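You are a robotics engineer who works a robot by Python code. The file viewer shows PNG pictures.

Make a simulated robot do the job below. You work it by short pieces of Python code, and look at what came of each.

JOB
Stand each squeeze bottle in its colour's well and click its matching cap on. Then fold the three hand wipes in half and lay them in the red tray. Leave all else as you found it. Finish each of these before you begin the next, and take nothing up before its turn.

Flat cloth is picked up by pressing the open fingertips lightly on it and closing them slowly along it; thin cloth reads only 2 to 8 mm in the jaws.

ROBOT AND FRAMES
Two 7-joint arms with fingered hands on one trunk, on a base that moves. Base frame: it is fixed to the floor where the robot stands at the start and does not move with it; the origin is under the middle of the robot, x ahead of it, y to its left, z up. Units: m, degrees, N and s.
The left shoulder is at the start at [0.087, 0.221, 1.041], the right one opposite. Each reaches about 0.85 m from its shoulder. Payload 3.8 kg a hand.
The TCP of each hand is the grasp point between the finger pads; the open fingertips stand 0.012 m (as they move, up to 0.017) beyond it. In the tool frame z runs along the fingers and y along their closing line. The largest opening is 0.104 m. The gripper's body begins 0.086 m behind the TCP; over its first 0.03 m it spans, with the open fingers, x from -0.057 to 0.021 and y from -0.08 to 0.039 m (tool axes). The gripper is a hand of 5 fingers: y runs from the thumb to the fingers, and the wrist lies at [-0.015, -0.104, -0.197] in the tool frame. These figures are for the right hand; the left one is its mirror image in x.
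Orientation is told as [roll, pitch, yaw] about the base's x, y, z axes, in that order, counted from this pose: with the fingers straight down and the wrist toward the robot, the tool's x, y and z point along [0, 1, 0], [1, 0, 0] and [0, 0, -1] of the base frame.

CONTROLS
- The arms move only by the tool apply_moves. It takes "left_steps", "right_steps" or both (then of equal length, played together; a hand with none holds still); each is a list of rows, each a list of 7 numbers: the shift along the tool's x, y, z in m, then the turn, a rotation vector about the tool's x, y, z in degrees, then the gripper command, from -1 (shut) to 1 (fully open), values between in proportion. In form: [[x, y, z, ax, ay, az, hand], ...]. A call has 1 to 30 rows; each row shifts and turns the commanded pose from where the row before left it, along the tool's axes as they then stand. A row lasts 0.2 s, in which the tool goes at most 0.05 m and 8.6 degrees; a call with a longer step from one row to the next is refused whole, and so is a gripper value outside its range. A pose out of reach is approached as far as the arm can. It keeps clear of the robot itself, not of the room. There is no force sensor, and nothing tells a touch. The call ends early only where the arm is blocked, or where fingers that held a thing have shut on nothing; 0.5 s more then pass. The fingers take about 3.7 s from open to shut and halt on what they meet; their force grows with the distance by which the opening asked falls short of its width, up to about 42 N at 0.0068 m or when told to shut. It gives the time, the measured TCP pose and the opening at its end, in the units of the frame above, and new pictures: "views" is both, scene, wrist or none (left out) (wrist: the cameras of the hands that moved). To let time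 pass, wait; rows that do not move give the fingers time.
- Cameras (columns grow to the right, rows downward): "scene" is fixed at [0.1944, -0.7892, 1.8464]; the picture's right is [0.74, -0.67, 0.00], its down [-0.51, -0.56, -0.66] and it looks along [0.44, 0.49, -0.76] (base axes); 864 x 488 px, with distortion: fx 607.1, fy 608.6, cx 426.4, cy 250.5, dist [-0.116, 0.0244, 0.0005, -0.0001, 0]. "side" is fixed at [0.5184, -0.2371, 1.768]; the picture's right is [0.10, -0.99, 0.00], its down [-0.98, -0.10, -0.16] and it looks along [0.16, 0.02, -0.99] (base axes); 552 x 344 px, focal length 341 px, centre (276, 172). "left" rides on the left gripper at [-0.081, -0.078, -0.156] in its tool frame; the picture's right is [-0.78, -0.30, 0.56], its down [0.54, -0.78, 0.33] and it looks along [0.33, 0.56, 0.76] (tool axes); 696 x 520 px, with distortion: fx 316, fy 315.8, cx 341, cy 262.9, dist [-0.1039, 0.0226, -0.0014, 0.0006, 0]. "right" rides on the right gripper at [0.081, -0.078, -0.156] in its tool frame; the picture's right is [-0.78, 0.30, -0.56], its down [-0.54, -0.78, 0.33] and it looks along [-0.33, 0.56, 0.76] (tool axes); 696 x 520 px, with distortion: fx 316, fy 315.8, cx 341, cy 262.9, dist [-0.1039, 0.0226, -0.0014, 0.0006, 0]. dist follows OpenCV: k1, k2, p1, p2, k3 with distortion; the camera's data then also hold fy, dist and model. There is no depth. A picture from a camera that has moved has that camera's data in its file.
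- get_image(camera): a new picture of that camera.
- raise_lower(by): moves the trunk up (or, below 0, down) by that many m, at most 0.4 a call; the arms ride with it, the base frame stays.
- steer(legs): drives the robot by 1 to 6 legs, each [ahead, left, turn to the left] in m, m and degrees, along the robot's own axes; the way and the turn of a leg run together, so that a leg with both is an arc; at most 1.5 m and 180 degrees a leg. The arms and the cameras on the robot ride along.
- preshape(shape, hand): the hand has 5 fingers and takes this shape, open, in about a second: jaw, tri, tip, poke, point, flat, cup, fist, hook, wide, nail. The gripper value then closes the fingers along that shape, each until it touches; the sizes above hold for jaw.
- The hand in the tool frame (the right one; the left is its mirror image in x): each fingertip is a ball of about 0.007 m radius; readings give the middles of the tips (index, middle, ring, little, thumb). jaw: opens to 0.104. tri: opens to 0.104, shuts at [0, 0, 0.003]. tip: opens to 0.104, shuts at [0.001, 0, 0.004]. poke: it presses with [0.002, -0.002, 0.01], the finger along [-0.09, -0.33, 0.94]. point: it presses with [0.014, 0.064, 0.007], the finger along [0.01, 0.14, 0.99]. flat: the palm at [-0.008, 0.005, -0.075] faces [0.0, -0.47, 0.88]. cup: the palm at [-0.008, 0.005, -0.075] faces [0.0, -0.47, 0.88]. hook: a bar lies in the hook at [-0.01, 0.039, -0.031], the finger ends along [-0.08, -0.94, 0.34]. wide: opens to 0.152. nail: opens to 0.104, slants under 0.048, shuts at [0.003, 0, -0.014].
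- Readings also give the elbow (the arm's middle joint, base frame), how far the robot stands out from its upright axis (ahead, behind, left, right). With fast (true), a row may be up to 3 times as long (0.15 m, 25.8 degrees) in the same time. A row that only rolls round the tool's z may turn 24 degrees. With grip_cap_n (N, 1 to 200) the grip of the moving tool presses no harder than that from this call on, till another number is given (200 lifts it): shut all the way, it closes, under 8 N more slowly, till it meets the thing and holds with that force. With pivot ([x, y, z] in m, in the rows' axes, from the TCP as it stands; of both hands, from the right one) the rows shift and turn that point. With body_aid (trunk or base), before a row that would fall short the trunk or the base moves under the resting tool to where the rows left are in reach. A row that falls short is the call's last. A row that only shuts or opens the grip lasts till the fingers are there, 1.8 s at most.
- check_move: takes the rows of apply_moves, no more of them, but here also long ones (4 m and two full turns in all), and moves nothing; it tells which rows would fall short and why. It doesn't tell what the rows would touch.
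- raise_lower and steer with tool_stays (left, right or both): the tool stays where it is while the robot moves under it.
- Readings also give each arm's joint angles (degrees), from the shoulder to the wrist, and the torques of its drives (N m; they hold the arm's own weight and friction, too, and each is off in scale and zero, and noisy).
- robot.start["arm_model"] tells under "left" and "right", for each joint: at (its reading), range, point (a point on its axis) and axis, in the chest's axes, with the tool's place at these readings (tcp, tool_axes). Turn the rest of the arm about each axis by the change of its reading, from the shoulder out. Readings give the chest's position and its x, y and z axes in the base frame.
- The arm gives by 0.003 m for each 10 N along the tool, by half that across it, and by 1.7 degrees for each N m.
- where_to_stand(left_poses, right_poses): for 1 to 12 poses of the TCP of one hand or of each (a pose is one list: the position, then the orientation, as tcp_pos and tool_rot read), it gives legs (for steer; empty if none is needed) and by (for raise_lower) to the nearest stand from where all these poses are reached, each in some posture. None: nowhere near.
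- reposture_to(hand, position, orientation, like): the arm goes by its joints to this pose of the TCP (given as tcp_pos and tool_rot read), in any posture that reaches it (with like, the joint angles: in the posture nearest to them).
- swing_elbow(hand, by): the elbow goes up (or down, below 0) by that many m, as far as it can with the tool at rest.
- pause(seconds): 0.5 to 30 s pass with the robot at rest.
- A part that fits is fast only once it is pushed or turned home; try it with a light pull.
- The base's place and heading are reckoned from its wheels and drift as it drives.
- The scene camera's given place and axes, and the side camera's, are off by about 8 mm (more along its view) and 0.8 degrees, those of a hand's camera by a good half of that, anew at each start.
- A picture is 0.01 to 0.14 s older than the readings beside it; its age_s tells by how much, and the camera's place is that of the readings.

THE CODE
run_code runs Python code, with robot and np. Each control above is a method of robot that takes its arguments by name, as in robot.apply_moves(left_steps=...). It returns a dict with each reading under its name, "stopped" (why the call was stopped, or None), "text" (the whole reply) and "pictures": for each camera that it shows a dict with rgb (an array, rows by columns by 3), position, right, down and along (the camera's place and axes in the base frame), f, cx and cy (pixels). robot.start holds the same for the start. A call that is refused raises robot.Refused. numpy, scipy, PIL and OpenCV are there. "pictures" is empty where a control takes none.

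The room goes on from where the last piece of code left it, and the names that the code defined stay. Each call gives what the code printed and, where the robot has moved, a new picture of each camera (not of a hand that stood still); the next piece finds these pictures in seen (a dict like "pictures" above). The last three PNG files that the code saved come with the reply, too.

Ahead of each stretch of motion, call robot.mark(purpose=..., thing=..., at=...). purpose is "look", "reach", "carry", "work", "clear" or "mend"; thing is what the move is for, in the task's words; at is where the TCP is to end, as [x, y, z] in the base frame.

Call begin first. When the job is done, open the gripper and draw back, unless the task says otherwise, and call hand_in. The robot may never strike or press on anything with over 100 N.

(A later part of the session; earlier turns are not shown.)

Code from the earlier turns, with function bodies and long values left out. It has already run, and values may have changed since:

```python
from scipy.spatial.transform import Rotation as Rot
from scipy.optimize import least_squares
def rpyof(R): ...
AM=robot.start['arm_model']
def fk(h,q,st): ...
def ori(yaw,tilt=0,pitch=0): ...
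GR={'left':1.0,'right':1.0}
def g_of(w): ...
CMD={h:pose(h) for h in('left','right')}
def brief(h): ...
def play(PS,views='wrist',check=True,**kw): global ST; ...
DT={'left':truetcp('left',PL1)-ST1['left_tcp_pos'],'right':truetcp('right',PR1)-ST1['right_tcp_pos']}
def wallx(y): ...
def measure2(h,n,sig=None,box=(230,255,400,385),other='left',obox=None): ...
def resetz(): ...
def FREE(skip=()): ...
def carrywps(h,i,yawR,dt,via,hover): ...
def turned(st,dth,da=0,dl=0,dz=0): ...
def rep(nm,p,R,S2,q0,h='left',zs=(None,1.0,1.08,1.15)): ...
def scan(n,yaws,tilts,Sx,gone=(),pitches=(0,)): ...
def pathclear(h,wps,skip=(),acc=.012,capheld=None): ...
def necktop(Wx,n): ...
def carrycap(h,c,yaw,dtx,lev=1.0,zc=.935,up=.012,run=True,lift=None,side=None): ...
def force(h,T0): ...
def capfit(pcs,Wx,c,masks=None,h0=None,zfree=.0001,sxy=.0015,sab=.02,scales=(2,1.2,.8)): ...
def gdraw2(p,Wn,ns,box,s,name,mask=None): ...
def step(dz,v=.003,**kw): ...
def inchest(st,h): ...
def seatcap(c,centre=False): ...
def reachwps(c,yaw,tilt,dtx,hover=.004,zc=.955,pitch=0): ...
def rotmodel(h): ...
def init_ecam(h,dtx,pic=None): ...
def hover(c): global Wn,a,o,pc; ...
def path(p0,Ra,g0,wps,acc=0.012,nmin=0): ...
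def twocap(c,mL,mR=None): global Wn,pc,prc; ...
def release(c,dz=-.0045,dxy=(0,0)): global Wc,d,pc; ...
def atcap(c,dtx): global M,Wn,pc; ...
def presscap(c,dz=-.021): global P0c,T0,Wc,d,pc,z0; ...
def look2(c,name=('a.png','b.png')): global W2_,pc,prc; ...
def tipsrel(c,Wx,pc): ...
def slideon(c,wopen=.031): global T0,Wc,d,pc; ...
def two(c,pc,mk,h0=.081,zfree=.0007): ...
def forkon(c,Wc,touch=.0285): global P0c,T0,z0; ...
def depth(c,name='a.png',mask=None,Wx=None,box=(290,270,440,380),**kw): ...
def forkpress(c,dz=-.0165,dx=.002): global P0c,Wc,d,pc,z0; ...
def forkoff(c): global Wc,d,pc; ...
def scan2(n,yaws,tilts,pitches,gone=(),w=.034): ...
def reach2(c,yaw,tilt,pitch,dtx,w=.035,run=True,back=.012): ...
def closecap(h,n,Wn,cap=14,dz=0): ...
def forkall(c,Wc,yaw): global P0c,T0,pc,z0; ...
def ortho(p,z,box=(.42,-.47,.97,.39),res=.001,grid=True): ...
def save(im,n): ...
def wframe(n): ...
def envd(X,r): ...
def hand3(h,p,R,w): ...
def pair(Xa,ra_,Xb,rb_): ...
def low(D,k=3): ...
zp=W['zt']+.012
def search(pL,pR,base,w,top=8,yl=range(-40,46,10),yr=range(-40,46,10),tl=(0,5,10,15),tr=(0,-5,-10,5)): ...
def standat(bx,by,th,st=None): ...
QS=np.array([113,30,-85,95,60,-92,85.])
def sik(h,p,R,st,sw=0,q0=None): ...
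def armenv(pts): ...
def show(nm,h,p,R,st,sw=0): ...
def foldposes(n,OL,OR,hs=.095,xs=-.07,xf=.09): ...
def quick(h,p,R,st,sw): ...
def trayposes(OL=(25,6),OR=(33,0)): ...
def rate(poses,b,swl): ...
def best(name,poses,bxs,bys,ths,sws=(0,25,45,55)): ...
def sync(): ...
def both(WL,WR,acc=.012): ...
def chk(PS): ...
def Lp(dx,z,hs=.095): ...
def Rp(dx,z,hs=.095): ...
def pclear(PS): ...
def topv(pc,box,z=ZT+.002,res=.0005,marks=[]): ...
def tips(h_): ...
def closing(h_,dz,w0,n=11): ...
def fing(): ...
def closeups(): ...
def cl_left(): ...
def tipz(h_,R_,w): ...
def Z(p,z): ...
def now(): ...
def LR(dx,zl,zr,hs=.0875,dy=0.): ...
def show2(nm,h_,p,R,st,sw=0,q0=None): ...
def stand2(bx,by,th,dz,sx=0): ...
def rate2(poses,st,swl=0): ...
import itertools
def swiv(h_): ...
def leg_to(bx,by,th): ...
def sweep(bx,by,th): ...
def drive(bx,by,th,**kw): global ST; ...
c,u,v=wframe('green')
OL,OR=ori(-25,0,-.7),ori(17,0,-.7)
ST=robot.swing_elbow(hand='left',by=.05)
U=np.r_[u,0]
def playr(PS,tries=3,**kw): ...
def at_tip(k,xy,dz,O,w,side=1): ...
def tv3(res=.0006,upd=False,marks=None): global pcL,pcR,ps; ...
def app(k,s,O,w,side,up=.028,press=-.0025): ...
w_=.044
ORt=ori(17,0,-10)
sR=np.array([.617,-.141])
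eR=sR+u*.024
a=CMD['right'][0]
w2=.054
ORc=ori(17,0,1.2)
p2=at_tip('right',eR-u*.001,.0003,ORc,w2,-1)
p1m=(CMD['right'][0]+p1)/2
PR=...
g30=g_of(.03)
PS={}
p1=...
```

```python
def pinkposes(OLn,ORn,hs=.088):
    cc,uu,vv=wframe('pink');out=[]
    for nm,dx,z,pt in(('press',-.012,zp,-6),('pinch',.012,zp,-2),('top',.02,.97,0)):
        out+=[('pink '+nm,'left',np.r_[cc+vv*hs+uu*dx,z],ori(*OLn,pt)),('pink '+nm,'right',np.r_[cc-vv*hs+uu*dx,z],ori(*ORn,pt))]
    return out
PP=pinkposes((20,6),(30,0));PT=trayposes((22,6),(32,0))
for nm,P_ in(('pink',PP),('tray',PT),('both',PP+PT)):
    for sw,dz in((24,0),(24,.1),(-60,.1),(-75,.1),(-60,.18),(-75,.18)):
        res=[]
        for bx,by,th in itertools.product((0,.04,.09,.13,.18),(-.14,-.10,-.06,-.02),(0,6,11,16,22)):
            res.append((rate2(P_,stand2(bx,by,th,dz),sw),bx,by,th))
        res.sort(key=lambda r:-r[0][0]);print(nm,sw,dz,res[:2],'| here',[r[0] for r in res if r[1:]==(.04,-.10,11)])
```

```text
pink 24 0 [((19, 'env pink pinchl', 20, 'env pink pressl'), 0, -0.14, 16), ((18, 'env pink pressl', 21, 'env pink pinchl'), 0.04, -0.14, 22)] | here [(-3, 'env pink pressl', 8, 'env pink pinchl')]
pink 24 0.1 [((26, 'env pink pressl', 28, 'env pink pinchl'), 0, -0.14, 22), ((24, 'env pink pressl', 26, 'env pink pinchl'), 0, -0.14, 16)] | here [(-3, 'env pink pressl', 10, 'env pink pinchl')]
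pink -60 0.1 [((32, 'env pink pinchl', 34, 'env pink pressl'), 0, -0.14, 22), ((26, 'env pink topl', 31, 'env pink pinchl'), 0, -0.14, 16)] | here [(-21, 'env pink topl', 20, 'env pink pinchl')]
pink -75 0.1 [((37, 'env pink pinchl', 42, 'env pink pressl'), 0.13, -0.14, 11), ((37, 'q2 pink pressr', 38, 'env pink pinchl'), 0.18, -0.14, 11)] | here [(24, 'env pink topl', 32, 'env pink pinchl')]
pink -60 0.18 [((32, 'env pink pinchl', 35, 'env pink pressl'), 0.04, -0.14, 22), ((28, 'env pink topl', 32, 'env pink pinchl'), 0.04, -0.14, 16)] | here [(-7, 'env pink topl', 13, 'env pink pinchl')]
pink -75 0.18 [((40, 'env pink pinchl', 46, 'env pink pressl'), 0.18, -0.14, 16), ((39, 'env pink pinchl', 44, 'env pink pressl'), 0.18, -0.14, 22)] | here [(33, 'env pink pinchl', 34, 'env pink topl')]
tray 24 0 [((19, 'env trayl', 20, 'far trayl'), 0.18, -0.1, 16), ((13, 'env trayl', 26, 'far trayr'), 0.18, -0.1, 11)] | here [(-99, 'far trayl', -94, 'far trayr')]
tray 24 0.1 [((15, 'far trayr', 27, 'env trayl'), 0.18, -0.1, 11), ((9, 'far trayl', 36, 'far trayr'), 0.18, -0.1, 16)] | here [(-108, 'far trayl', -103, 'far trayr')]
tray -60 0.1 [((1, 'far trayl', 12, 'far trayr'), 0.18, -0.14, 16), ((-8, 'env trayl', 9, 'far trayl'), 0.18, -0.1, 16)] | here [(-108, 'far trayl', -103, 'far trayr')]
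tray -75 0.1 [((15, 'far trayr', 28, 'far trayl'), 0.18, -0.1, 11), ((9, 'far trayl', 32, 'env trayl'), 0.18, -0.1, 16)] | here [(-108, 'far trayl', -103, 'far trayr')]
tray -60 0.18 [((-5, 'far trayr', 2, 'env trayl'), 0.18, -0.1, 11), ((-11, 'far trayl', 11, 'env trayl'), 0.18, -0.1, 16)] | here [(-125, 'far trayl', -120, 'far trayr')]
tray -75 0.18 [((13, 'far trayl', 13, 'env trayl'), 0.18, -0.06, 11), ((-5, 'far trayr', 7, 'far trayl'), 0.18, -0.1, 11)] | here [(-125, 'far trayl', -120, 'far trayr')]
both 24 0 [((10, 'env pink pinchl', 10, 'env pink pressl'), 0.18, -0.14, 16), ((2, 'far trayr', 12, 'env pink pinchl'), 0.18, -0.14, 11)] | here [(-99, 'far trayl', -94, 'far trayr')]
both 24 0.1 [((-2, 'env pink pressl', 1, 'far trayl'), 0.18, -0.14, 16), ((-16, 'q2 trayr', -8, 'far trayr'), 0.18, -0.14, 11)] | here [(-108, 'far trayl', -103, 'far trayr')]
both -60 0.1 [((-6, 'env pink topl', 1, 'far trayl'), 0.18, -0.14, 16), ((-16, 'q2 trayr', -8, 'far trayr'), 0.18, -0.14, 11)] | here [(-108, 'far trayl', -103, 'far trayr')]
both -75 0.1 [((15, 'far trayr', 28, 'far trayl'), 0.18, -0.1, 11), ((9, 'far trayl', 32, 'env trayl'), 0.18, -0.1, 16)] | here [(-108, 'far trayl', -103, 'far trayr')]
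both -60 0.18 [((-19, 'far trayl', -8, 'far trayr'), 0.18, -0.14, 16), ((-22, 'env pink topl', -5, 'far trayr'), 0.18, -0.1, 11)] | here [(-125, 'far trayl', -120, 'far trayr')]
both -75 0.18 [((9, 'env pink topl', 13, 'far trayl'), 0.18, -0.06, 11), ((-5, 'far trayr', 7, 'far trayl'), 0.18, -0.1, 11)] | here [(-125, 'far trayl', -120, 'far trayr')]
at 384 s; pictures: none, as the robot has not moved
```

```python
def swof(h_,pts):
    S_,E_,W_=pts[1],pts[3],pts[5];n=(W_-S_)/np.linalg.norm(W_-S_);o=np.cross([0,0,1],n);o/=np.linalg.norm(o);up=np.cross(n,o);o*=1 if h_=='left' else -1
    return np.degrees(np.arctan2((E_-S_)@up,(E_-S_)@o))
def iks(h_,p,R,st,sw,q0):
    lo,hi=np.array(AM[h_]['range']).T
    def f(q):
        pp,RR,pts,_=fk(h_,q,st);return np.r_[(pp-p)*1000,Rot.from_matrix(R.T@RR).as_rotvec(degrees=True)*3,(swof(h_,pts)-sw)*.3]
    s=least_squares(f,np.clip(q0,lo+1,hi-1),bounds=(lo,hi));return s.x,np.linalg.norm(s.fun[:6]),fk(h_,s.x,st)[2]
def show3(nm,h_,p,R,st,sw,q0=None):
    if q0 is None: q0=QS if sw>-35 else np.array([50,15,-20,100,20,-90,30.])
    q,e,pts=iks(h_,np.array(p),R,st,sw,q0);lo,hi=np.array(AM[h_]['range']).T
    print('  %-11s'%nm,h_[0],'sw %d'%swof(h_,pts),q.round(0).astype(int),'err %.1f d %.2f'%(e,np.linalg.norm(pts[5]-pts[1])),'lim %d'%np.minimum(q-lo,hi-q).min(),'elbow',pts[3].round(2),low(armenv(pts),1),low(envd(*hand3(h_,np.array(p),R,.04)),1));return q
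for stn,dz,sw in(((.18,-.09,11),.12,-78),((.09,-.10,11),.15,-78)):
    st=stand2(*stn,dz);print(stn,dz)
    for nm,h_,p,R in PP+PT: show3(nm,h_,p,R,st,sw if h_=='left' else -10)
```

```text
(0.18, -0.09, 11) 0.12
  pink press  l sw -78 [  7   9  10 127   3 -77   3] err 0.0 d 0.33 lim 17 elbow [0.2  0.19 0.87] [('sill', 41)] [('sill', 5)]
  pink press  r sw -10 [  86    8 -100  104   24  -78   87] err 0.0 d 0.43 lim 30 elbow [ 0.58 -0.25  1.06] [('bottles', 144)] [('tray', 100)]
  pink pinch  l sw -78 [ 15  11   7 120   2 -82   5] err 0.0 d 0.36 lim 23 elbow [0.24 0.2  0.87] [('sill', 35)] [('sill', 1)]
  pink pinch  r sw -9 [ 86   8 -97  99  31 -75  81] err 0.0 d 0.45 lim 31 elbow [ 0.58 -0.26  1.06] [('bottles', 145)] [('tray', 74)]
  pink top    l sw -78 [  37   15    6  124    6 -110    4] err 0.0 d 0.34 lim 4 elbow [0.34 0.24 0.91] [('sill', 42)] [('sill', -9)]
  pink top    r sw -10 [ 98   9 -82 103  48 -87  73] err 0.0 d 0.43 lim 27 elbow [ 0.6  -0.25  1.12] [('bottles', 177)] [('tray', 137)]
  tray        l sw -78 [ 67   4 -12  49  -5 -65  17] err 0.0 d 0.59 lim 27 elbow [0.47 0.2  1.  ] [('sill', 47)] [('tray', 6)]
  tray        r sw -10 [ 90   1 -86  43  58 -48  30] err 0.0 d 0.60 lim 23 elbow [ 0.58 -0.21  1.08] [('bottles', 91)] [('tray', 2)]
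  tray        l sw -78 [ 61   9  -8  84  -1 -94  12] err 0.0 d 0.50 lim 21 elbow [0.44 0.22 0.98] [('sill', 34)] [('sill', -9)]
  tray        r sw -10 [ 99  12 -81  76  56 -68  46] err 0.0 d 0.53 lim 35 elbow [ 0.6  -0.27  1.13] [('bottles', 179)] [('wall', 93)]
(0.09, -0.1, 11) 0.15
  pink press  l sw -78 [ 22  11   3 105   0 -70   7] err 0.0 d 0.42 lim 34 elbow [0.19 0.2  0.91] [('sill', 40)] [('sill', 5)]
  pink press  r sw -9 [ 84   7 -97  86  26 -64  77] err 0.0 d 0.49 lim 30 elbow [ 0.49 -0.26  1.08] [('hi', 187)] [('tray', 100)]
  pink pinch  l sw -78 [ 30  12   1  98   0 -74   7] err 0.0 d 0.45 lim 34 elbow [0.22 0.21 0.92] [('sill', 35)] [('sill', 1)]
  pink pinch  r sw -9 [ 84   6 -95  80  33 -62  70] err 0.0 d 0.51 lim 28 elbow [ 0.49 -0.25  1.08] [('hi', 196)] [('tray', 74)]
  pink top    l sw -78 [ 46  14   0 103   4 -98   6] err 0.0 d 0.43 lim 17 elbow [0.29 0.23 0.96] [('sill', 37)] [('sill', -9)]
  pink top    r sw -9 [ 97   7 -84  86  49 -75  61] err 0.0 d 0.50 lim 30 elbow [ 0.51 -0.26  1.15] [('level', 230)] [('tray', 137)]
  tray        l sw -78 [  93    4 -122   11   91  -30   35] err 45.7 d 0.62 lim 8 elbow [0.41 0.18 1.11] [('sill', 61)] [('tray', 6)]
  tray        r sw -10 [ 89 -13 -95  11  79 -28  10] err 46.7 d 0.62 lim 9 elbow [ 0.46 -0.16  1.11] [('bottles', 106)] [('tray', 2)]
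  tray        l sw -78 [ 78   5 -11  47  -2 -74  14] err 0.0 d 0.59 lim 28 elbow [0.4  0.2  1.08] [('sill', 79)] [('sill', -9)]
  tray        r sw -9 [ 99  -3 -82  39  65 -56  24] err 0.0 d 0.60 lim 20 elbow [ 0.49 -0.21  1.16] [('wall', 220)] [('wall', 93)]
at 384 s; pictures: none, as the robot has not moved
```

```python
cp,up_,vp=wframe('pink');print(cp,up_,vp)
res=[]
for yl,tl,yr,tr in itertools.product((5,10,15,20,25,30),(4,8,12,15),(15,20,25,30,35,40),(0,4,8)):
    m=9
    for dx,pt in((-.012,-7),(.012,-2)):
        XL,rL=hand3('left',np.r_[cp+vp*.084+up_*dx,zp],ori(yl,tl,pt),.044);XR,rR=hand3('right',np.r_[cp-vp*.094+up_*dx,zp],ori(yr,tr,pt),.044)
        e=min(envd(XL,rL).values());p_=pair(XL,rL,XR,rR);m=min(m,e+.004,p_)
    res.append((round(m*1000),yl,tl,yr,tr,round(e*1000),round(p_*1000)))
for thr in(20,24,28):
    ok=[r for r in res if r[0]>=thr];ok.sort(key=lambda r:max(r[1],r[3])+.7*r[2]+.7*r[4]+.3*r[1]);print(thr,ok[:5])
```

```text
[0.6146 0.224 ] [ 0.9968 -0.0796] [0.0796 0.9968]
20 [(22, 25, 8, 30, 4, 18, 23), (22, 25, 8, 35, 0, 18, 27), (20, 10, 15, 35, 0, 16, 22), (22, 25, 8, 30, 8, 18, 30), (20, 10, 15, 30, 8, 16, 20)]
24 [(26, 20, 12, 30, 8, 22, 26), (24, 15, 15, 30, 8, 24, 24), (25, 20, 12, 35, 4, 22, 26), (24, 15, 15, 35, 4, 24, 24), (26, 20, 12, 35, 8, 22, 31)]
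28 [(28, 15, 15, 35, 8, 24, 30), (28, 15, 15, 40, 8, 24, 30)]
at 384 s; pictures: none, as the robot has not moved
```

```python
for dz,p,yaw in((.12,(.68,.04,1.02),-25),(.12,(.68,.04,.9),-25),(.15,(.68,.04,1.05),-25),(.15,(.70,-.0,.98),5),(.15,(.68,.02,.95),15)):
    st=stand2(*ST['robot x, y, heading'],dz);print(dz,p,yaw);q=np.array(ST['left_joint angles'])
    out=[]
    for sw in(20,0,-20,-35,-50,-65,-80):
        q,e,pts=iks('left',np.array(p),ori(yaw,0),st,sw,q);out.append((sw,int(q[5]),round(min(armenv(pts).values())*1000),round(e)))
    print('   ',out,q.round(0))
st=stand2(*ST['robot x, y, heading'],.13)
for nm,h_,p,R in pinkposes((20,10),(31,5)): show3(nm,h_,p,R,st,-78 if h_=='left' else -5)
```

```text
0.12 (0.68, 0.04, 1.02) -25
    [(20, -47, 93, 0), (0, -59, 82, 0), (-20, -71, 58, 0), (-35, -79, 37, 0), (-50, -86, 45, 0), (-65, -92, 77, 0), (-80, -97, 120, 0)] [ 70.  -5. -16.  81.  21. -97.  -9.]
0.12 (0.68, 0.04, 0.9) -25
    [(20, -37, 94, 0), (0, -49, 60, 0), (-20, -60, 13, 0), (-35, -68, 9, 0), (-50, -74, 36, 0), (-65, -79, 75, 0), (-80, -83, 121, 0)] [ 57.  -3. -19.  81.  20. -84. -12.]
0.15 (0.68, 0.04, 1.05) -25
    [(20, -47, 93, 0), (0, -59, 82, 0), (-20, -71, 86, 0), (-35, -79, 60, 0), (-50, -86, 59, 0), (-65, -92, 83, 0), (-80, -97, 123, 0)] [ 70.  -5. -16.  81.  21. -97.  -9.]
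0.15 (0.7, -0.0, 0.98) 5
    [(20, -58, 148, 0), (0, -68, 131, 0), (-20, -77, 91, 0), (-35, -82, 81, 0), (-50, -86, 94, 0), (-65, -89, 124, 0), (-80, -89, 164, 0)] [ 63. -12. -24.  76.  -3. -89.  21.]
0.15 (0.68, 0.02, 0.95) 15
    [(20, -63, 136, 0), (0, -73, 113, 0), (-20, -82, 69, 0), (-35, -87, 60, 0), (-50, -90, 78, 0), (-65, -91, 115, 0), (-80, -91, 159, 0)] [ 57. -10. -26.  82.  -9. -91.  30.]
  pink press  l sw -77 [ 33  11  -2  96  -5 -72   8] err 0.0 d 0.46 lim 34 elbow [0.19 0.21 0.91] [('sill', 49)] [('sill', 17)]
  pink press  r sw -4 [ 88   9 -97  80  35 -53  73] err 0.0 d 0.51 lim 32 elbow [ 0.44 -0.27  1.08] [('hi', 181)] [('tray', 98)]
  pink pinch  l sw -78 [ 41  11  -4  87  -4 -74   9] err 0.0 d 0.49 lim 33 elbow [0.22 0.21 0.92] [('sill', 45)] [('sill', 13)]
  pink pinch  r sw -4 [ 89   7 -95  72  44 -51  63] err 0.0 d 0.54 lim 29 elbow [ 0.44 -0.26  1.08] [('hi', 194)] [('tray', 72)]
  pink top    l sw -77 [ 57  12  -5  90  -1 -96   5] err 0.0 d 0.48 lim 19 elbow [0.28 0.23 0.98] [('sill', 42)] [('sill', -9)]
  pink top    r sw -5 [102   8 -86  76  60 -65  54] err 0.0 d 0.53 lim 31 elbow [ 0.46 -0.26  1.15] [('level', 233)] [('tray', 137)]
at 384 s; pictures: none, as the robot has not moved
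```

```python
robot.mark(purpose='reach',thing='pink hand wipe',at=[.61,.305,.83])
ST=robot.raise_lower(by=.13);print(ST['stopped']);sync();brief('left');brief('right');print(ST['chest axes'],ST['trunk travel left (down, up)'],swiv('left'),swiv('right'))
q=np.array(ST['left_joint angles']);out=[]
for sw in(20,0,-20,-35,-50,-65,-80):
    q,e,pts=iks('left',CMD['left'][0],CMD['left'][1],ST,sw,q);out.append((sw,int(q[5]),round(min(armenv(pts).values())*1000),round(e),round(pts[3,2],3)))
print(out,fk('left',q,ST)[2][1].round(3),fk('right',q,ST)[2][1].round(3))
```

```text
None
left tcp [0.6798, 0.0424, 1.021] [0.0, -0.2, -25.0] w 0.0318 elbow [0.3059, 0.2319, 1.1481] q [85.5, 16.5, -65.9, 62.7, 67.0, -67.1, 6.2] lag [0. 0. 0.] chest [0.0342, -0.0923, 1.1919] t 385.8
right tcp [0.6636, -0.1307, 1.0236] [-0.1, -0.5, 17.1] w 0.0303 elbow [0.3589, -0.415, 1.3209] q [-47.7, 146.0, 44.8, 93.1, 89.1, -40.9, 53.9] lag [0. 0. 0.] chest [0.0342, -0.0923, 1.1919] t 385.8
[[0.9779, 0.185, -0.0978], [-0.1867, 0.9824, -0.0084], [0.0945, 0.0265, 0.9952]] [-0.262, 0.194] (-23.1, [('sill', 103), ('lwall', 141)]) (36.5, [('hi', 279), ('level', 324)])
[(20, -45, 131, 0, np.float64(1.25)), (0, -55, 123, 0, np.float64(1.202)), (-20, -65, 101, 0, np.float64(1.153)), (-35, -72, 86, 0, np.float64(1.12)), (-50, -78, 89, 0, np.float64(1.093)), (-65, -83, 108, 0, np.float64(1.073)), (-80, -87, 138, 0, np.float64(1.062))] [0.038 0.125 1.188] [ 0.121 -0.31   1.188]
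at 386 s; pictures: scene, right, left, side
```

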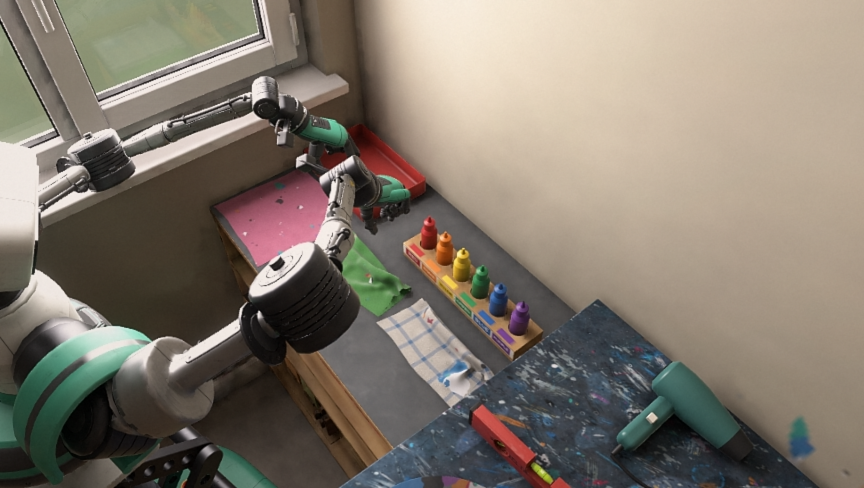

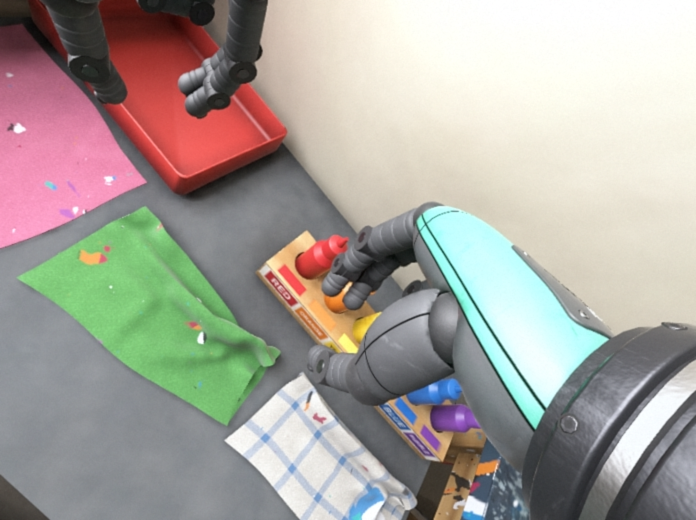

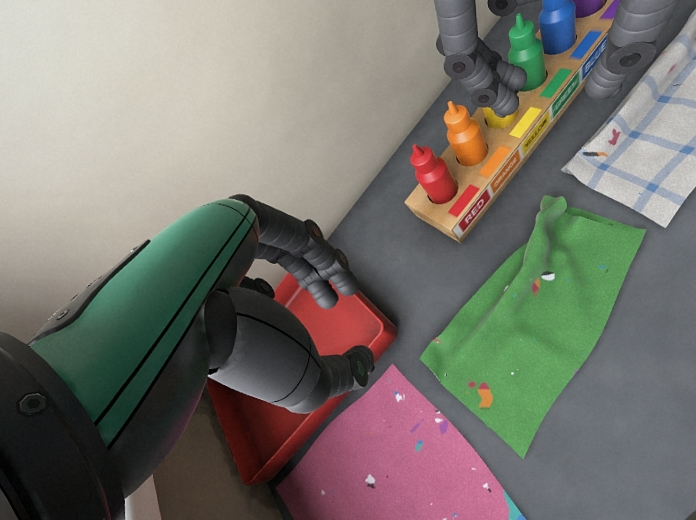

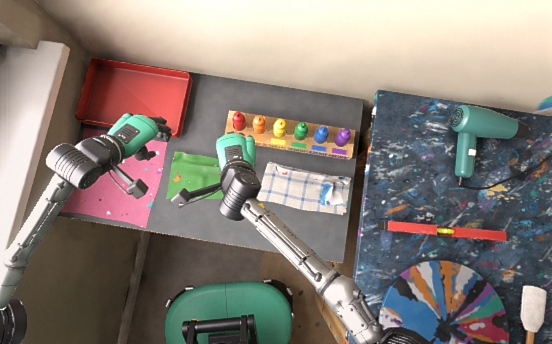

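```python
ST=robot.swing_elbow(hand='left',by=-.086);print(ST['stopped'],swiv('left'));brief('left')
g44=g_of(.044);OLp=ori(20,10,-7)
tL=np.r_[cp+vp*.06-up_*.012,.93]-DT['left']
PS={'left':path(*CMD['left'],GR['left'],[(tL,OLp,g44,.04,0)])}
for i in range(0,len(PS['left']),2): show3(str(i),'left',PS['left'][i][0],PS['left'][i][1],ST,swiv('left')[0])
if pclear(PS)>.02: play(PS);print(swiv('left'))
```

```text
None (-81.0, [('sill', 145), ('lwall', 199)])
left tcp [0.6797, 0.0425, 1.0224] [0.0, -0.4, -25.1] w 0.0318 elbow [0.3051, 0.129, 1.067] q [65.9, -7.2, -14.5, 62.7, 20.4, -86.4, -14.2] lag [-0.1  0.1  1.4] chest [0.034, -0.0927, 1.191] t 387.5
  0           l sw -80 [ 64  -6 -14  67  20 -88 -13] err 0.0 d 0.55 lim 17 elbow [0.3  0.14 1.06] [('sill', 136)] [('tray', 156)]
  2           l sw -80 [ 57  -2 -13  76  15 -88  -9] err 0.0 d 0.53 lim 20 elbow [0.28 0.15 1.03] [('sill', 118)] [('tray', 143)]
  4           l sw -80 [ 49   2 -11  85   7 -87  -4] err 0.0 d 0.50 lim 25 elbow [0.25 0.17 0.99] [('sill', 99)] [('sill', 111)]
  6           l sw -80 [ 42   6  -7  89  -1 -83   2] err 0.0 d 0.48 lim 28 elbow [0.23 0.19 0.97] [('sill', 87)] [('sill', 41)]
  8           l sw -80 [ 39   7  -5  90  -6 -80   6] err 0.0 d 0.48 lim 30 elbow [0.21 0.19 0.96] [('sill', 82)] [('sill', -4)]
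rows 10 [('l.sill', -5), ('l.lwall', 48), ('r.bottles', 120), ('l.tray', 133)] pair 29
at 388 s; pictures: scene, side
```

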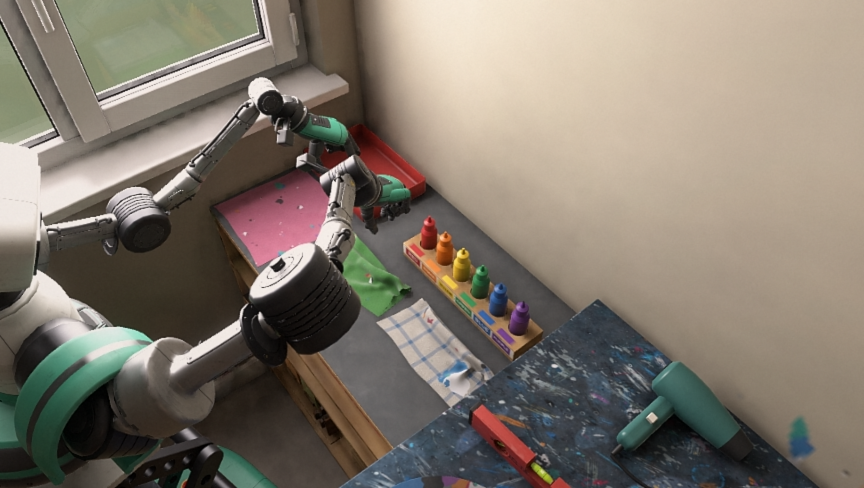

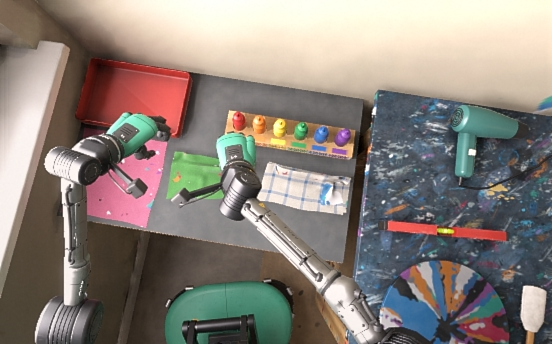

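```python
w_=.044
sL=cp+vp*.073-up_*.038
tL=at_tip('left',sL,.02,OLp,w_,-1)
PS={'left':path(*CMD['left'],GR['left'],[(np.array([.62,.225,.865]),OLp,g44,.04,.04),(tL,OLp,g44,.025,0)])}
for i in list(range(0,len(PS['left']),3))+[-1]: show3(str(i),'left',PS['left'][i][0]+DT['left'],PS['left'][i][1],ST,swiv('left')[0])
if pclear(PS)>.012: play(PS);print(swiv('left'))
```

```text
0           l sw -80 [ 63  -6 -15  70  20 -90 -12] err 0.0 d 0.54 lim 17 elbow [0.3  0.14 1.05] [('sill', 137)] [('tray', 165)]
  3           l sw -80 [ 50  -1 -14  83   9 -87  -4] err 0.0 d 0.50 lim 21 elbow [0.26 0.15 1.  ] [('sill', 118)] [('tray', 125)]
  6           l sw -80 [ 36   3 -12  91  -7 -80  10] err 0.0 d 0.48 lim 26 elbow [0.21 0.17 0.95] [('sill', 111)] [('sill', 82)]
  9           l sw -80 [ 32   6  -7  88 -10 -73  12] err 0.0 d 0.49 lim 29 elbow [0.19 0.18 0.94] [('sill', 99)] [('sill', 31)]
  12          l sw -81 [ 32   8  -2  84  -7 -68   7] err 0.0 d 0.50 lim 31 elbow [0.18 0.19 0.94] [('sill', 55)] [('sill', 14)]
  -1          l sw -81 [ 32   8  -2  84  -7 -68   7] err 0.0 d 0.50 lim 31 elbow [0.18 0.19 0.94] [('sill', 55)] [('sill', 14)]
rows 13 [('l.sill', 14), ('l.lwall', 24), ('l.tray', 101), ('r.bottles', 120)] pair 27
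left tcp [0.6191, 0.3108, 0.8353] [9.8, -7.2, 18.8] w 0.0429 elbow [0.1819, 0.269, 0.9781] q [39.3, 26.0, -26.1, 79.3, 7.0, -65.5, 26.9] lag [ 1.5 -0.6  0.6] chest [0.0334, -0.0925, 1.1918] t 390.4
(-52.8, [('sill', 5), ('lwall', 60)])
at 390 s; pictures: scene, left, side
```

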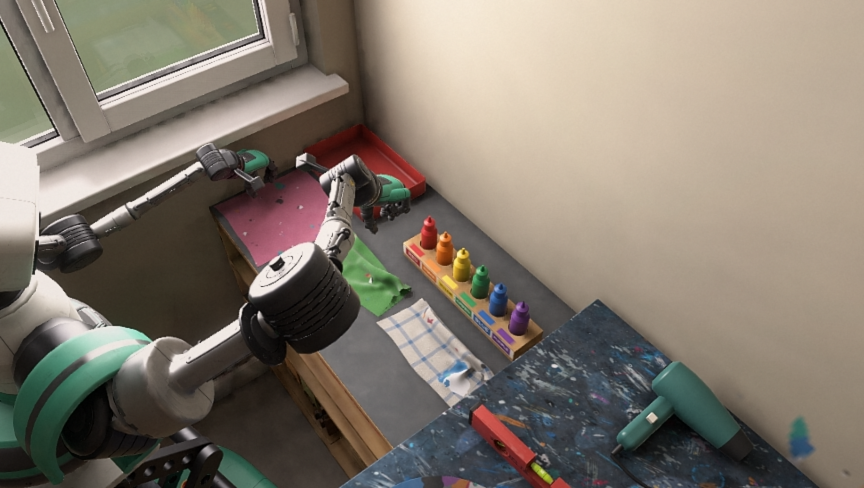

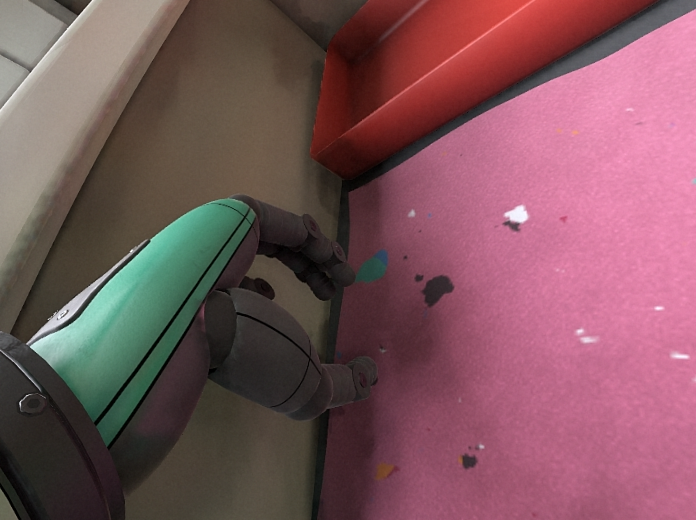

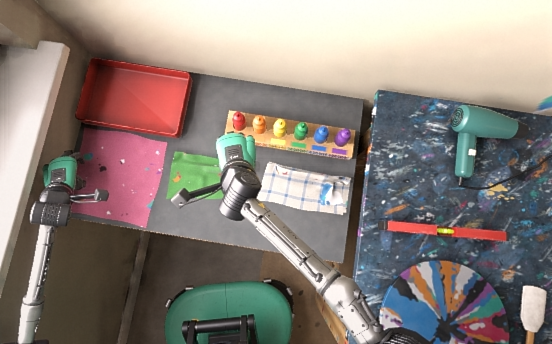

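```python
qa=np.array([65.9,-7.2,-14.5,62.7,20.4,-86.4,-14.2]);qb=np.array(ST['left_joint angles']);PLast=PS['left']
def jac(h_,q,st):
    pp,RR,pts,axs=fk(h_,q,st);return pp,RR,np.r_[np.cross(axs,pp-pts).T,axs.T],pts
def simrows(h_,q0,poses,st,k=0,qr=None,kl=0,Wj=None,sub=2):
    q=np.radians(q0);lo,hi=np.radians(np.array(AM[h_]['range']).T);out=[];Wi=np.eye(7) if Wj is None else np.diag(1/np.array(Wj,float))
    p0,R0,_,_=jac(h_,q0,st)
    for p1,R1,_ in poses:
        for it in range(sub+2):
            pp,RR,J,pts=jac(h_,np.degrees(q),st);f=1/max(sub-it,1);e=np.r_[p1-pp,Rot.from_matrix(R1@RR.T).as_rotvec()]*f
            Jp=Wi@J.T@np.linalg.inv(J@Wi@J.T+1e-6*np.eye(6));N=np.eye(7)-Jp@J;dq=Jp@e
            if it==0:
                if qr is not None: dq+=N@(k*(np.radians(qr)-q))
                z=(q-(lo+hi)/2)/((hi-lo)/2);dq+=N@(-kl*np.sign(z)*np.maximum(abs(z)-.8,0))
            q=np.clip(q+dq,lo,hi)
        out.append(np.degrees(q))
    return out
for kw in({},{'kl':1},{'kl':2},{'k':.02,'qr':[52,62,0,73,0,0,0]},{'k':.05,'qr':[52,62,0,73,0,0,0]},{'Wj':[4,4,2,2,1,1,1]},{'Wj':[1,1,1,1,2,2,2]}):
    q=simrows('left',qa,PLast,ST,**kw)[-1];print(kw,q.round(0),round(swof('left',fk('left',q,ST)[2])))
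print(qb)
q,e,pts=iks('left',CMD['left'][0],CMD['left'][1],ST,-84,qb);print(pts[3].round(3))
ST=robot.swing_elbow(hand='left',by=float(pts[3,2]-ST['left_elbow'][2]));print(ST['stopped'],swiv('left'));brief('left')
```

```text
{} [ 34.  13.  -8.  80.  -3. -66.  12.] -74
{'kl': 1} [ 34.  13.  -8.  80.  -3. -66.  12.] -74
{'kl': 2} [ 34.  13.  -8.  80.  -3. -66.  12.] -74
{'k': 0.02, 'qr': [52, 62, 0, 73, 0, 0, 0]} [ 34.  15. -10.  80.  -2. -66.  14.] -71
{'k': 0.05, 'qr': [52, 62, 0, 73, 0, 0, 0]} [ 35.  18. -13.  80.   0. -66.  17.] -67
{'Wj': [4, 4, 2, 2, 1, 1, 1]} [ 34.   9.  -4.  80.  -6. -66.   8.] -80
{'Wj': [1, 1, 1, 1, 2, 2, 2]} [ 34.  13.  -9.  80.  -3. -66.  13.] -73
[ 39.3  26.  -26.1  79.3   7.  -65.5  26.9]
[0.189 0.185 0.944]
None (-74.4, [('sill', 54), ('lwall', 109)])
left tcp [0.6194, 0.3101, 0.8359] [9.6, -7.2, 18.8] w 0.0429 elbow [0.1869, 0.2101, 0.9511] q [34.8, 12.2, -8.5, 79.3, -4.2, -65.8, 12.6] lag [ 1.8 -1.3  1.2] chest [0.0334, -0.0929, 1.1919] t 391.4
at 391 s; pictures: scene, side
```

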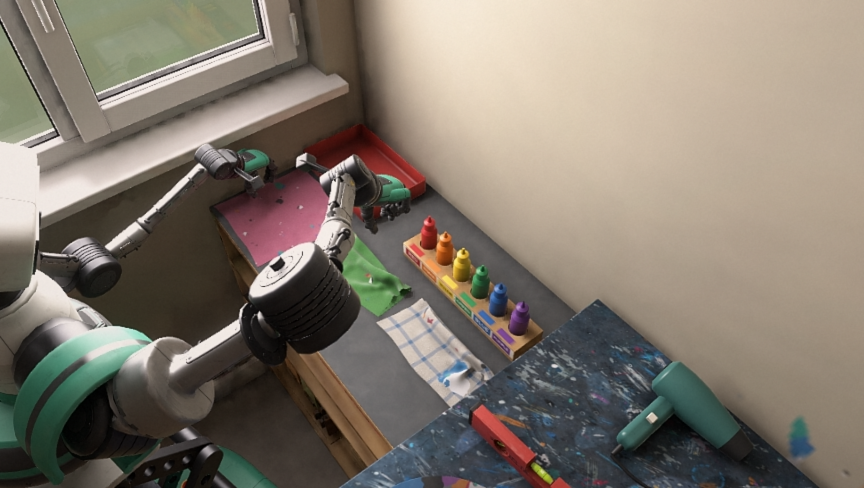

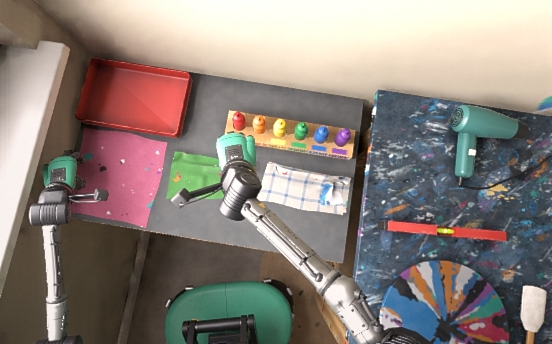

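```python
def simrows(h_,q0,poses,st,kl=.3,mg=35,sub=2):
    q=np.radians(q0);lo,hi=np.radians(np.array(AM[h_]['range']).T);out=[];mg=np.radians(mg)
    for p1,R1,_ in poses:
        for it in range(sub+2):
            pp,RR,J,pts=jac(h_,np.degrees(q),st);f=1/max(sub-it,1);e=np.r_[p1-pp,Rot.from_matrix(R1@RR.T).as_rotvec()]*f
            Jp=J.T@np.linalg.inv(J@J.T+1e-6*np.eye(6));N=np.eye(7)-Jp@J;dq=Jp@e
            if it==0: dq+=N@(kl*(np.maximum(mg-(q-lo),0)-np.maximum(mg-(hi-q),0)))
            q=np.clip(q+dq,lo,hi)
        out.append(np.degrees(q))
    return out
for kl,mg in((.3,35),(.6,35),(1,35),(.6,40),(.3,45)):
    print(kl,mg,simrows('left',qa,PLast,ST,kl,mg)[-1].round(0))
ORp=ori(31,5,-7);sR=cp-vp*.101-up_*.038
tR=at_tip('right',sR,.10,ORp,w_,-1);print(tR,rpyof(ORp))
chk({'right':[(tR,ORp,g44)]})
qr0=np.array(ST['right_joint angles'])
for sw in(20,0,-20,-45):
    q1=show3('target','right',tR,ORp,ST,sw)
    P_=[fk('right',qr0+(q1-qr0)*t,ST) for t in np.linspace(0,1,21)];T_=np.array([x[0] for x in P_]);E_=np.array([x[2][3] for x in P_])
    d=T_-T_[0];n_=d[-1]/np.linalg.norm(d[-1]);off=np.linalg.norm(d-np.clip(d@n_,0,np.linalg.norm(d[-1]))[:,None]*n_,axis=1)
    print('     off %.2f zmin %.3f elbow zmin %.2f'%(off.max(),T_[:,2].min(),E_[:,2].min()),T_[::4].round(2).tolist())
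```

```text
0.3 35 [ 35.  19. -15.  80.   1. -66.  18.]
0.6 35 [ 36.  22. -19.  80.   4. -66.  21.]
1 35 [ 38.  26. -23.  80.   7. -66.  25.]
0.6 40 [ 38.  26. -24.  80.   7. -66.  26.]
0.3 45 [ 37.  25. -22.  80.   6. -66.  24.]
[0.5985 0.1412 0.9168] [ 5.0374 -6.9732 30.3869]
1 rows: right hand would fall short: row 1 (row 1: joint 1, 2 at its end (1 is at the shoulder); short by 0.219 m and 12.0 degrees; another posture of the arm reaches the last pose; with body_aid the robot looks for a place from which the rows are in reach)
right fingertips at the last pose, as now bent (base frame): [[0.612, 0.161, 0.919], [0.622, 0.145, 0.918], [0.601, 0.109, 0.972], [0.606, 0.098, 0.977], [0.578, 0.13, 0.914]]
  target      r sw 19 [ 100    4 -112   73   59  -43   73] err 0.0 d 0.53 lim 27 elbow [ 0.41 -0.25  1.2 ] [('hi', 271)] [('tray', 128)]
     off 0.45 zmin 0.804 elbow zmin 1.06 [[0.67, -0.14, 1.02], [0.71, -0.49, 1.08], [0.65, -0.57, 0.92], [0.67, -0.33, 0.8], [0.65, -0.02, 0.85], [0.6, 0.14, 0.92]]
  target      r sw 0 [ 88   7 -95  73  49 -52  64] err 0.0 d 0.53 lim 29 elbow [ 0.41 -0.26  1.15] [('hi', 233)] [('tray', 128)]
     off 0.46 zmin 0.791 elbow zmin 1.04 [[0.67, -0.14, 1.02], [0.71, -0.48, 1.08], [0.65, -0.59, 0.94], [0.66, -0.39, 0.8], [0.66, -0.08, 0.82], [0.6, 0.14, 0.92]]
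  target      r sw -19 [ 76   6 -78  73  38 -60  54] err 0.0 d 0.53 lim 29 elbow [ 0.39 -0.26  1.09] [('hi', 193)] [('tray', 128)]
     off 0.48 zmin 0.774 elbow zmin 1.02 [[0.67, -0.14, 1.02], [0.71, -0.48, 1.08], [0.65, -0.61, 0.95], [0.65, -0.44, 0.79], [0.66, -0.12, 0.8], [0.6, 0.14, 0.92]]
  target      r sw -44 [ 61   0 -58  73  23 -67  40] err 0.0 d 0.53 lim 23 elbow [ 0.36 -0.24  1.03] [('hi', 171)] [('tray', 128)]
     off 0.49 zmin 0.747 elbow zmin 0.98 [[0.67, -0.14, 1.02], [0.71, -0.48, 1.08], [0.64, -0.62, 0.95], [0.63, -0.48, 0.78], [0.66, -0.17, 0.77], [0.6, 0.14, 0.92]]
at 391 s; pictures: scene, side
```

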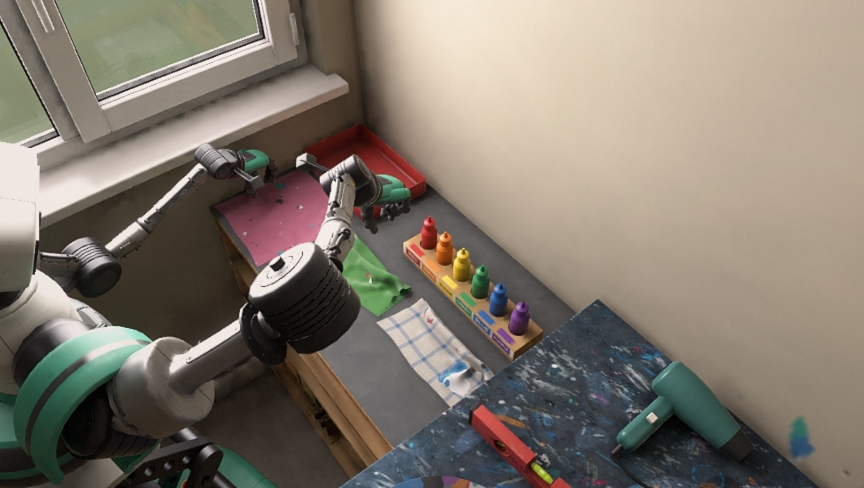

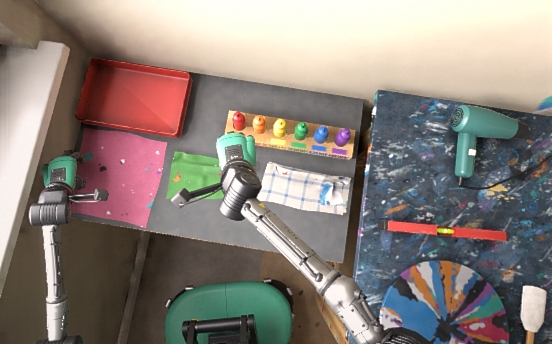

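```python
def simshow(h_,q0,poses,st,step=3,kl=.8,mg=37):
    Q=simrows(h_,q0,poses,st,kl,mg)
    for i in list(range(0,len(Q),step))+[len(Q)-1]:
        pp,RR,pts,_=fk(h_,Q[i],st);print('   ',i,poses[i][0].round(2),Q[i].round(0).astype(int),'sw',round(swof(h_,pts)),'err %.0f'%(np.linalg.norm(pp-poses[i][0])*1000),'elbow',pts[3].round(2),low(armenv(pts),1))
    return Q
qr0=np.array(ST['right_joint angles'])
for p1,yaw in(((.50,-.42,1.02),10),((.46,-.30,1.0),20),((.45,-.42,1.0),0)):
    print(p1);PA=path(*CMD['right'],g44,[(np.array(p1),ori(yaw,0,0),g44,.045,0)]);Q=simshow('right',qr0,PA,ST,4)
    q=Q[-1];out=[]
    for sw in np.arange(swof('right',fk('right',q,ST)[2]),-70,-12):
        q,e,pts=iks('right',PA[-1][0],PA[-1][1],ST,sw,q);out.append((round(sw),q[:3].round(0).astype(int).tolist(),int(q[5]),round(pts[3,2],2),round(min(armenv(pts).values())*1000)))
    print('    swing',out)
```

```text
(0.5, -0.42, 1.02)
    0 [ 0.66 -0.14  1.02] [-48 144  46  96  86 -43  56] sw 35 err 0 elbow [ 0.36 -0.42  1.32] [('hi', 278)]
    4 [ 0.59 -0.26  1.02] [-35 117  39 117  76 -51  53] sw 20 err 0 elbow [ 0.28 -0.54  1.28] [('hi', 267)]
    8 [ 0.51 -0.4   1.02] [-22  68  42 130  67 -79  24] sw -23 err 0 elbow [ 0.15 -0.59  1.1 ] [('hi', 119)]
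    10 [ 0.5  -0.42  1.02] [-24  62  48 130  67 -81  19] sw -27 err 0 elbow [ 0.13 -0.58  1.08] [('hi', 99)]
    swing [(-27, [-24, 62, 48], -81, np.float64(1.08), 99), (-39, [-9, 54, 39], -90, np.float64(1.03), 52), (-51, [1, 45, 35], -99, np.float64(0.99), 13), (-63, [10, 35, 33], -107, np.float64(0.96), -17)]
(0.46, -0.3, 1.0)
    0 [ 0.66 -0.14  1.02] [-48 145  46  96  86 -43  56] sw 35 err 0 elbow [ 0.36 -0.42  1.32] [('hi', 278)]
    4 [ 0.56 -0.22  1.01] [-36 120  40 123  73 -50  59] sw 22 err 0 elbow [ 0.29 -0.53  1.29] [('hi', 269)]
    8 [ 0.47 -0.3   1.  ] [-23  75  35 143  64 -73  37] sw -13 err 0 elbow [ 0.17 -0.59  1.13] [('hi', 148)]
    9 [ 0.46 -0.3   1.  ] [-24  73  36 144  64 -74  35] sw -16 err 0 elbow [ 0.16 -0.59  1.11] [('hi', 136)]
    swing [(-16, [-24, 73, 36], -74, np.float64(1.11), 136), (-28, [-9, 62, 24], -83, np.float64(1.06), 82), (-40, [-1, 51, 19], -92, np.float64(1.01), 33), (-52, [5, 40, 18], -101, np.float64(0.97), -9), (-64, [9, 29, 17], -109, np.float64(0.94), -40)]
(0.45, -0.42, 1.0)
    0 [ 0.66 -0.14  1.02] [-48 145  46  96  86 -43  56] sw 35 err 0 elbow [ 0.36 -0.42  1.32] [('hi', 278)]
    4 [ 0.58 -0.24  1.01] [-36 119  39 120  72 -52  63] sw 22 err 0 elbow [ 0.29 -0.53  1.29] [('hi', 269)]
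    8 [ 0.48 -0.38  1.  ] [-24  64  41 139  58 -83  37] sw -24 err 0 elbow [ 0.14 -0.58  1.08] [('hi', 102)]
    11 [ 0.45 -0.42  1.  ] [-32  52  54 142  59 -85  28] sw -30 err 0 elbow [ 0.08 -0.57  1.05] [('hi', 72)]
    swing [(-30, [-32, 52, 54], -85, np.float64(1.05), 72), (-42, [-19, 44, 46], -94, np.float64(1.0), 25), (-54, [-8, 36, 41], -102, np.float64(0.96), -14), (-66, [1, 27, 39], -110, np.float64(0.93), -44)]
at 391 s; pictures: none, as the robot has not moved
```

```python
tR=at_tip('right',sR,.02,ORp,w_,-1)
for p1,yaw,dsw in(((.52,-.42,1.04),10,0),((.52,-.42,1.04),10,-12),((.55,-.45,1.06),10,-15),((.50,-.36,1.04),15,-12)):
    PA=path(*CMD['right'],g44,[(np.array(p1),ori(yaw,0,0),g44,.045,0)]);q=simrows('right',qr0,PA,ST,.8,37)[-1];print(p1,dsw,q.round(0))
    if dsw: q,e,pts=iks('right',PA[-1][0],PA[-1][1],ST,swof('right',fk('right',q,ST)[2])+dsw,q);print('   swung',q.round(0),pts[3].round(2))
    PB=path(*PA[-1],[(np.array([.60,-.12,.98]),ori(25,2,-3),g44,.045,.06),(np.array([.60,.13,.90]),ORp,g44,.045,.03),(tR,ORp,g44,.025,0)])
    simshow('right',q,PB,ST,3)
```

```text
(0.52, -0.42, 1.04) 0 [-21.  68.  46. 126.  70. -81.  21.]
    0 [ 0.52 -0.41  1.04] [-21  70  45 126  70 -80  22] sw -23 err 0 elbow [ 0.16 -0.59  1.11] [('hi', 127)]
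    3 [ 0.54 -0.33  1.02] [-21  89  32 127  72 -63  37] sw -3 err 0 elbow [ 0.2  -0.59  1.19] [('hi', 208)]
    6 [ 0.58 -0.2   1.  ] [-37 123  37 120  71 -41  60] sw 26 err 0 elbow [ 0.3  -0.51  1.3 ] [('hi', 270)]
    9 [ 0.6  -0.08  0.97] [-53 145  48 107  66 -37  73] sw 33 err 0 elbow [ 0.37 -0.42  1.3 ] [('hi', 276)]
    12 [0.6  0.04 0.93] [-66 147  60  95  56 -41  81] sw 24 err 124 elbow [ 0.39 -0.4   1.25] [('level', 256)]
    15 [0.6  0.13 0.89] [-66 147  60  90  48 -41  91] sw 24 err 260 elbow [ 0.39 -0.4   1.25] [('level', 256)]
    18 [0.6  0.14 0.84] [-66 147  57  89  40 -40 101] sw 27 err 305 elbow [ 0.39 -0.4   1.25] [('level', 254)]
    18 [0.6  0.14 0.84] [-66 147  57  89  40 -40 101] sw 27 err 305 elbow [ 0.39 -0.4   1.25] [('level', 254)]
(0.52, -0.42, 1.04) -12 [-21.  68.  46. 126.  70. -81.  21.]
   swung [ -4.  60.  35. 126.  64. -90.  17.] [ 0.17 -0.57  1.05]
    0 [ 0.52 -0.41  1.04] [ -6  62  35 126  65 -87  19] sw -33 err 0 elbow [ 0.17 -0.57  1.06] [('hi', 87)]
    3 [ 0.54 -0.33  1.02] [  3  87  10 127  70 -65  36] sw -5 err 0 elbow [ 0.2  -0.59  1.17] [('hi', 197)]
    6 [ 0.58 -0.2   1.  ] [-34 126  32 120  72 -39  62] sw 30 err 0 elbow [ 0.3  -0.51  1.31] [('hi', 273)]
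    9 [ 0.6  -0.08  0.97] [-53 145  47 107  66 -37  73] sw 34 err 0 elbow [ 0.37 -0.41  1.3 ] [('hi', 276)]
    12 [0.6  0.04 0.93] [-66 147  60  95  56 -41  81] sw 24 err 124 elbow [ 0.39 -0.4   1.25] [('level', 256)]
    15 [0.6  0.13 0.89] [-66 147  60  90  48 -41  91] sw 24 err 260 elbow [ 0.39 -0.4   1.25] [('level', 256)]
    18 [0.6  0.14 0.84] [-66 147  57  89  40 -40 101] sw 27 err 305 elbow [ 0.39 -0.4   1.25] [('level', 254)]
    18 [0.6  0.14 0.84] [-66 147  57  89  40 -40 101] sw 27 err 305 elbow [ 0.39 -0.4   1.25] [('level', 254)]
(0.55, -0.45, 1.06) -15 [-18.  74.  45. 116.  75. -79.  16.]
   swung [  5.  63.  31. 116.  66. -90.  12.] [ 0.19 -0.57  1.07]
    0 [ 0.55 -0.44  1.06] [  2  66  31 117  68 -88  13] sw -34 err 0 elbow [ 0.19 -0.57  1.08] [('hi', 101)]
    3 [ 0.56 -0.35  1.04] [ 15  85   1 121  73 -68  30] sw -9 err 0 elbow [ 0.21 -0.59  1.17] [('hi', 188)]
    6 [ 0.58 -0.22  1.  ] [ 51  60 -37 119  55 -78  36] sw -24 err 0 elbow [ 0.3  -0.52  1.09] [('hi', 113)]
    9 [ 0.6  -0.09  0.97] [ 58  38 -49 108  42 -78  38] sw -32 err 0 elbow [ 0.35 -0.43  1.05] [('hi', 75)]
    12 [0.6  0.04 0.93] [ 60  19 -58  92  31 -72  42] sw -37 err 0 elbow [ 0.37 -0.34  1.03] [('hi', 98)]
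    15 [0.6  0.13 0.89] [ 62   4 -64  73  26 -62  44] sw -38 err 0 elbow [ 0.37 -0.26  1.04] [('hi', 156)]
    18 [0.6  0.14 0.84] [ 61   2 -69  66  24 -55  47] sw -35 err 0 elbow [ 0.36 -0.25  1.03] [('hi', 163)]
    18 [0.6  0.14 0.84] [ 61   2 -69  66  24 -55  47] sw -35 err 0 elbow [ 0.36 -0.25  1.03] [('hi', 163)]
(0.5, -0.36, 1.04) -12 [-20.  72.  42. 133.  71. -79.  27.]
   swung [ -2.  63.  29. 133.  66. -89.  23.] [ 0.18 -0.57  1.06]
    0 [ 0.5  -0.35  1.04] [ -4  66  29 133  67 -86  25] sw -28 err 0 elbow [ 0.18 -0.58  1.08] [('hi', 101)]
    3 [ 0.54 -0.27  1.02] [-61  96  71 129  70 -62  44] sw 1 err 0 elbow [ 0.23 -0.58  1.2 ] [('hi', 225)]
    6 [ 0.58 -0.16  0.99] [-48 128  47 116  68 -43  63] sw 25 err 0 elbow [ 0.33 -0.49  1.29] [('hi', 270)]
    9 [ 0.6  -0.04  0.95] [-60 147  53 103  63 -39  76] sw 30 err 23 elbow [ 0.38 -0.4   1.28] [('hi', 273)]
    12 [0.6  0.09 0.91] [-66 147  61  92  53 -42  84] sw 24 err 188 elbow [ 0.39 -0.4   1.25] [('level', 256)]
    15 [0.6  0.14 0.86] [-66 147  59  89  44 -41  96] sw 25 err 283 elbow [ 0.39 -0.4   1.25] [('level', 255)]
    17 [0.6  0.14 0.84] [-66 147  57  89  40 -40 101] sw 27 err 305 elbow [ 0.39 -0.4   1.25] [('level', 254)]
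at 391 s; pictures: none, as the robot has not moved
```

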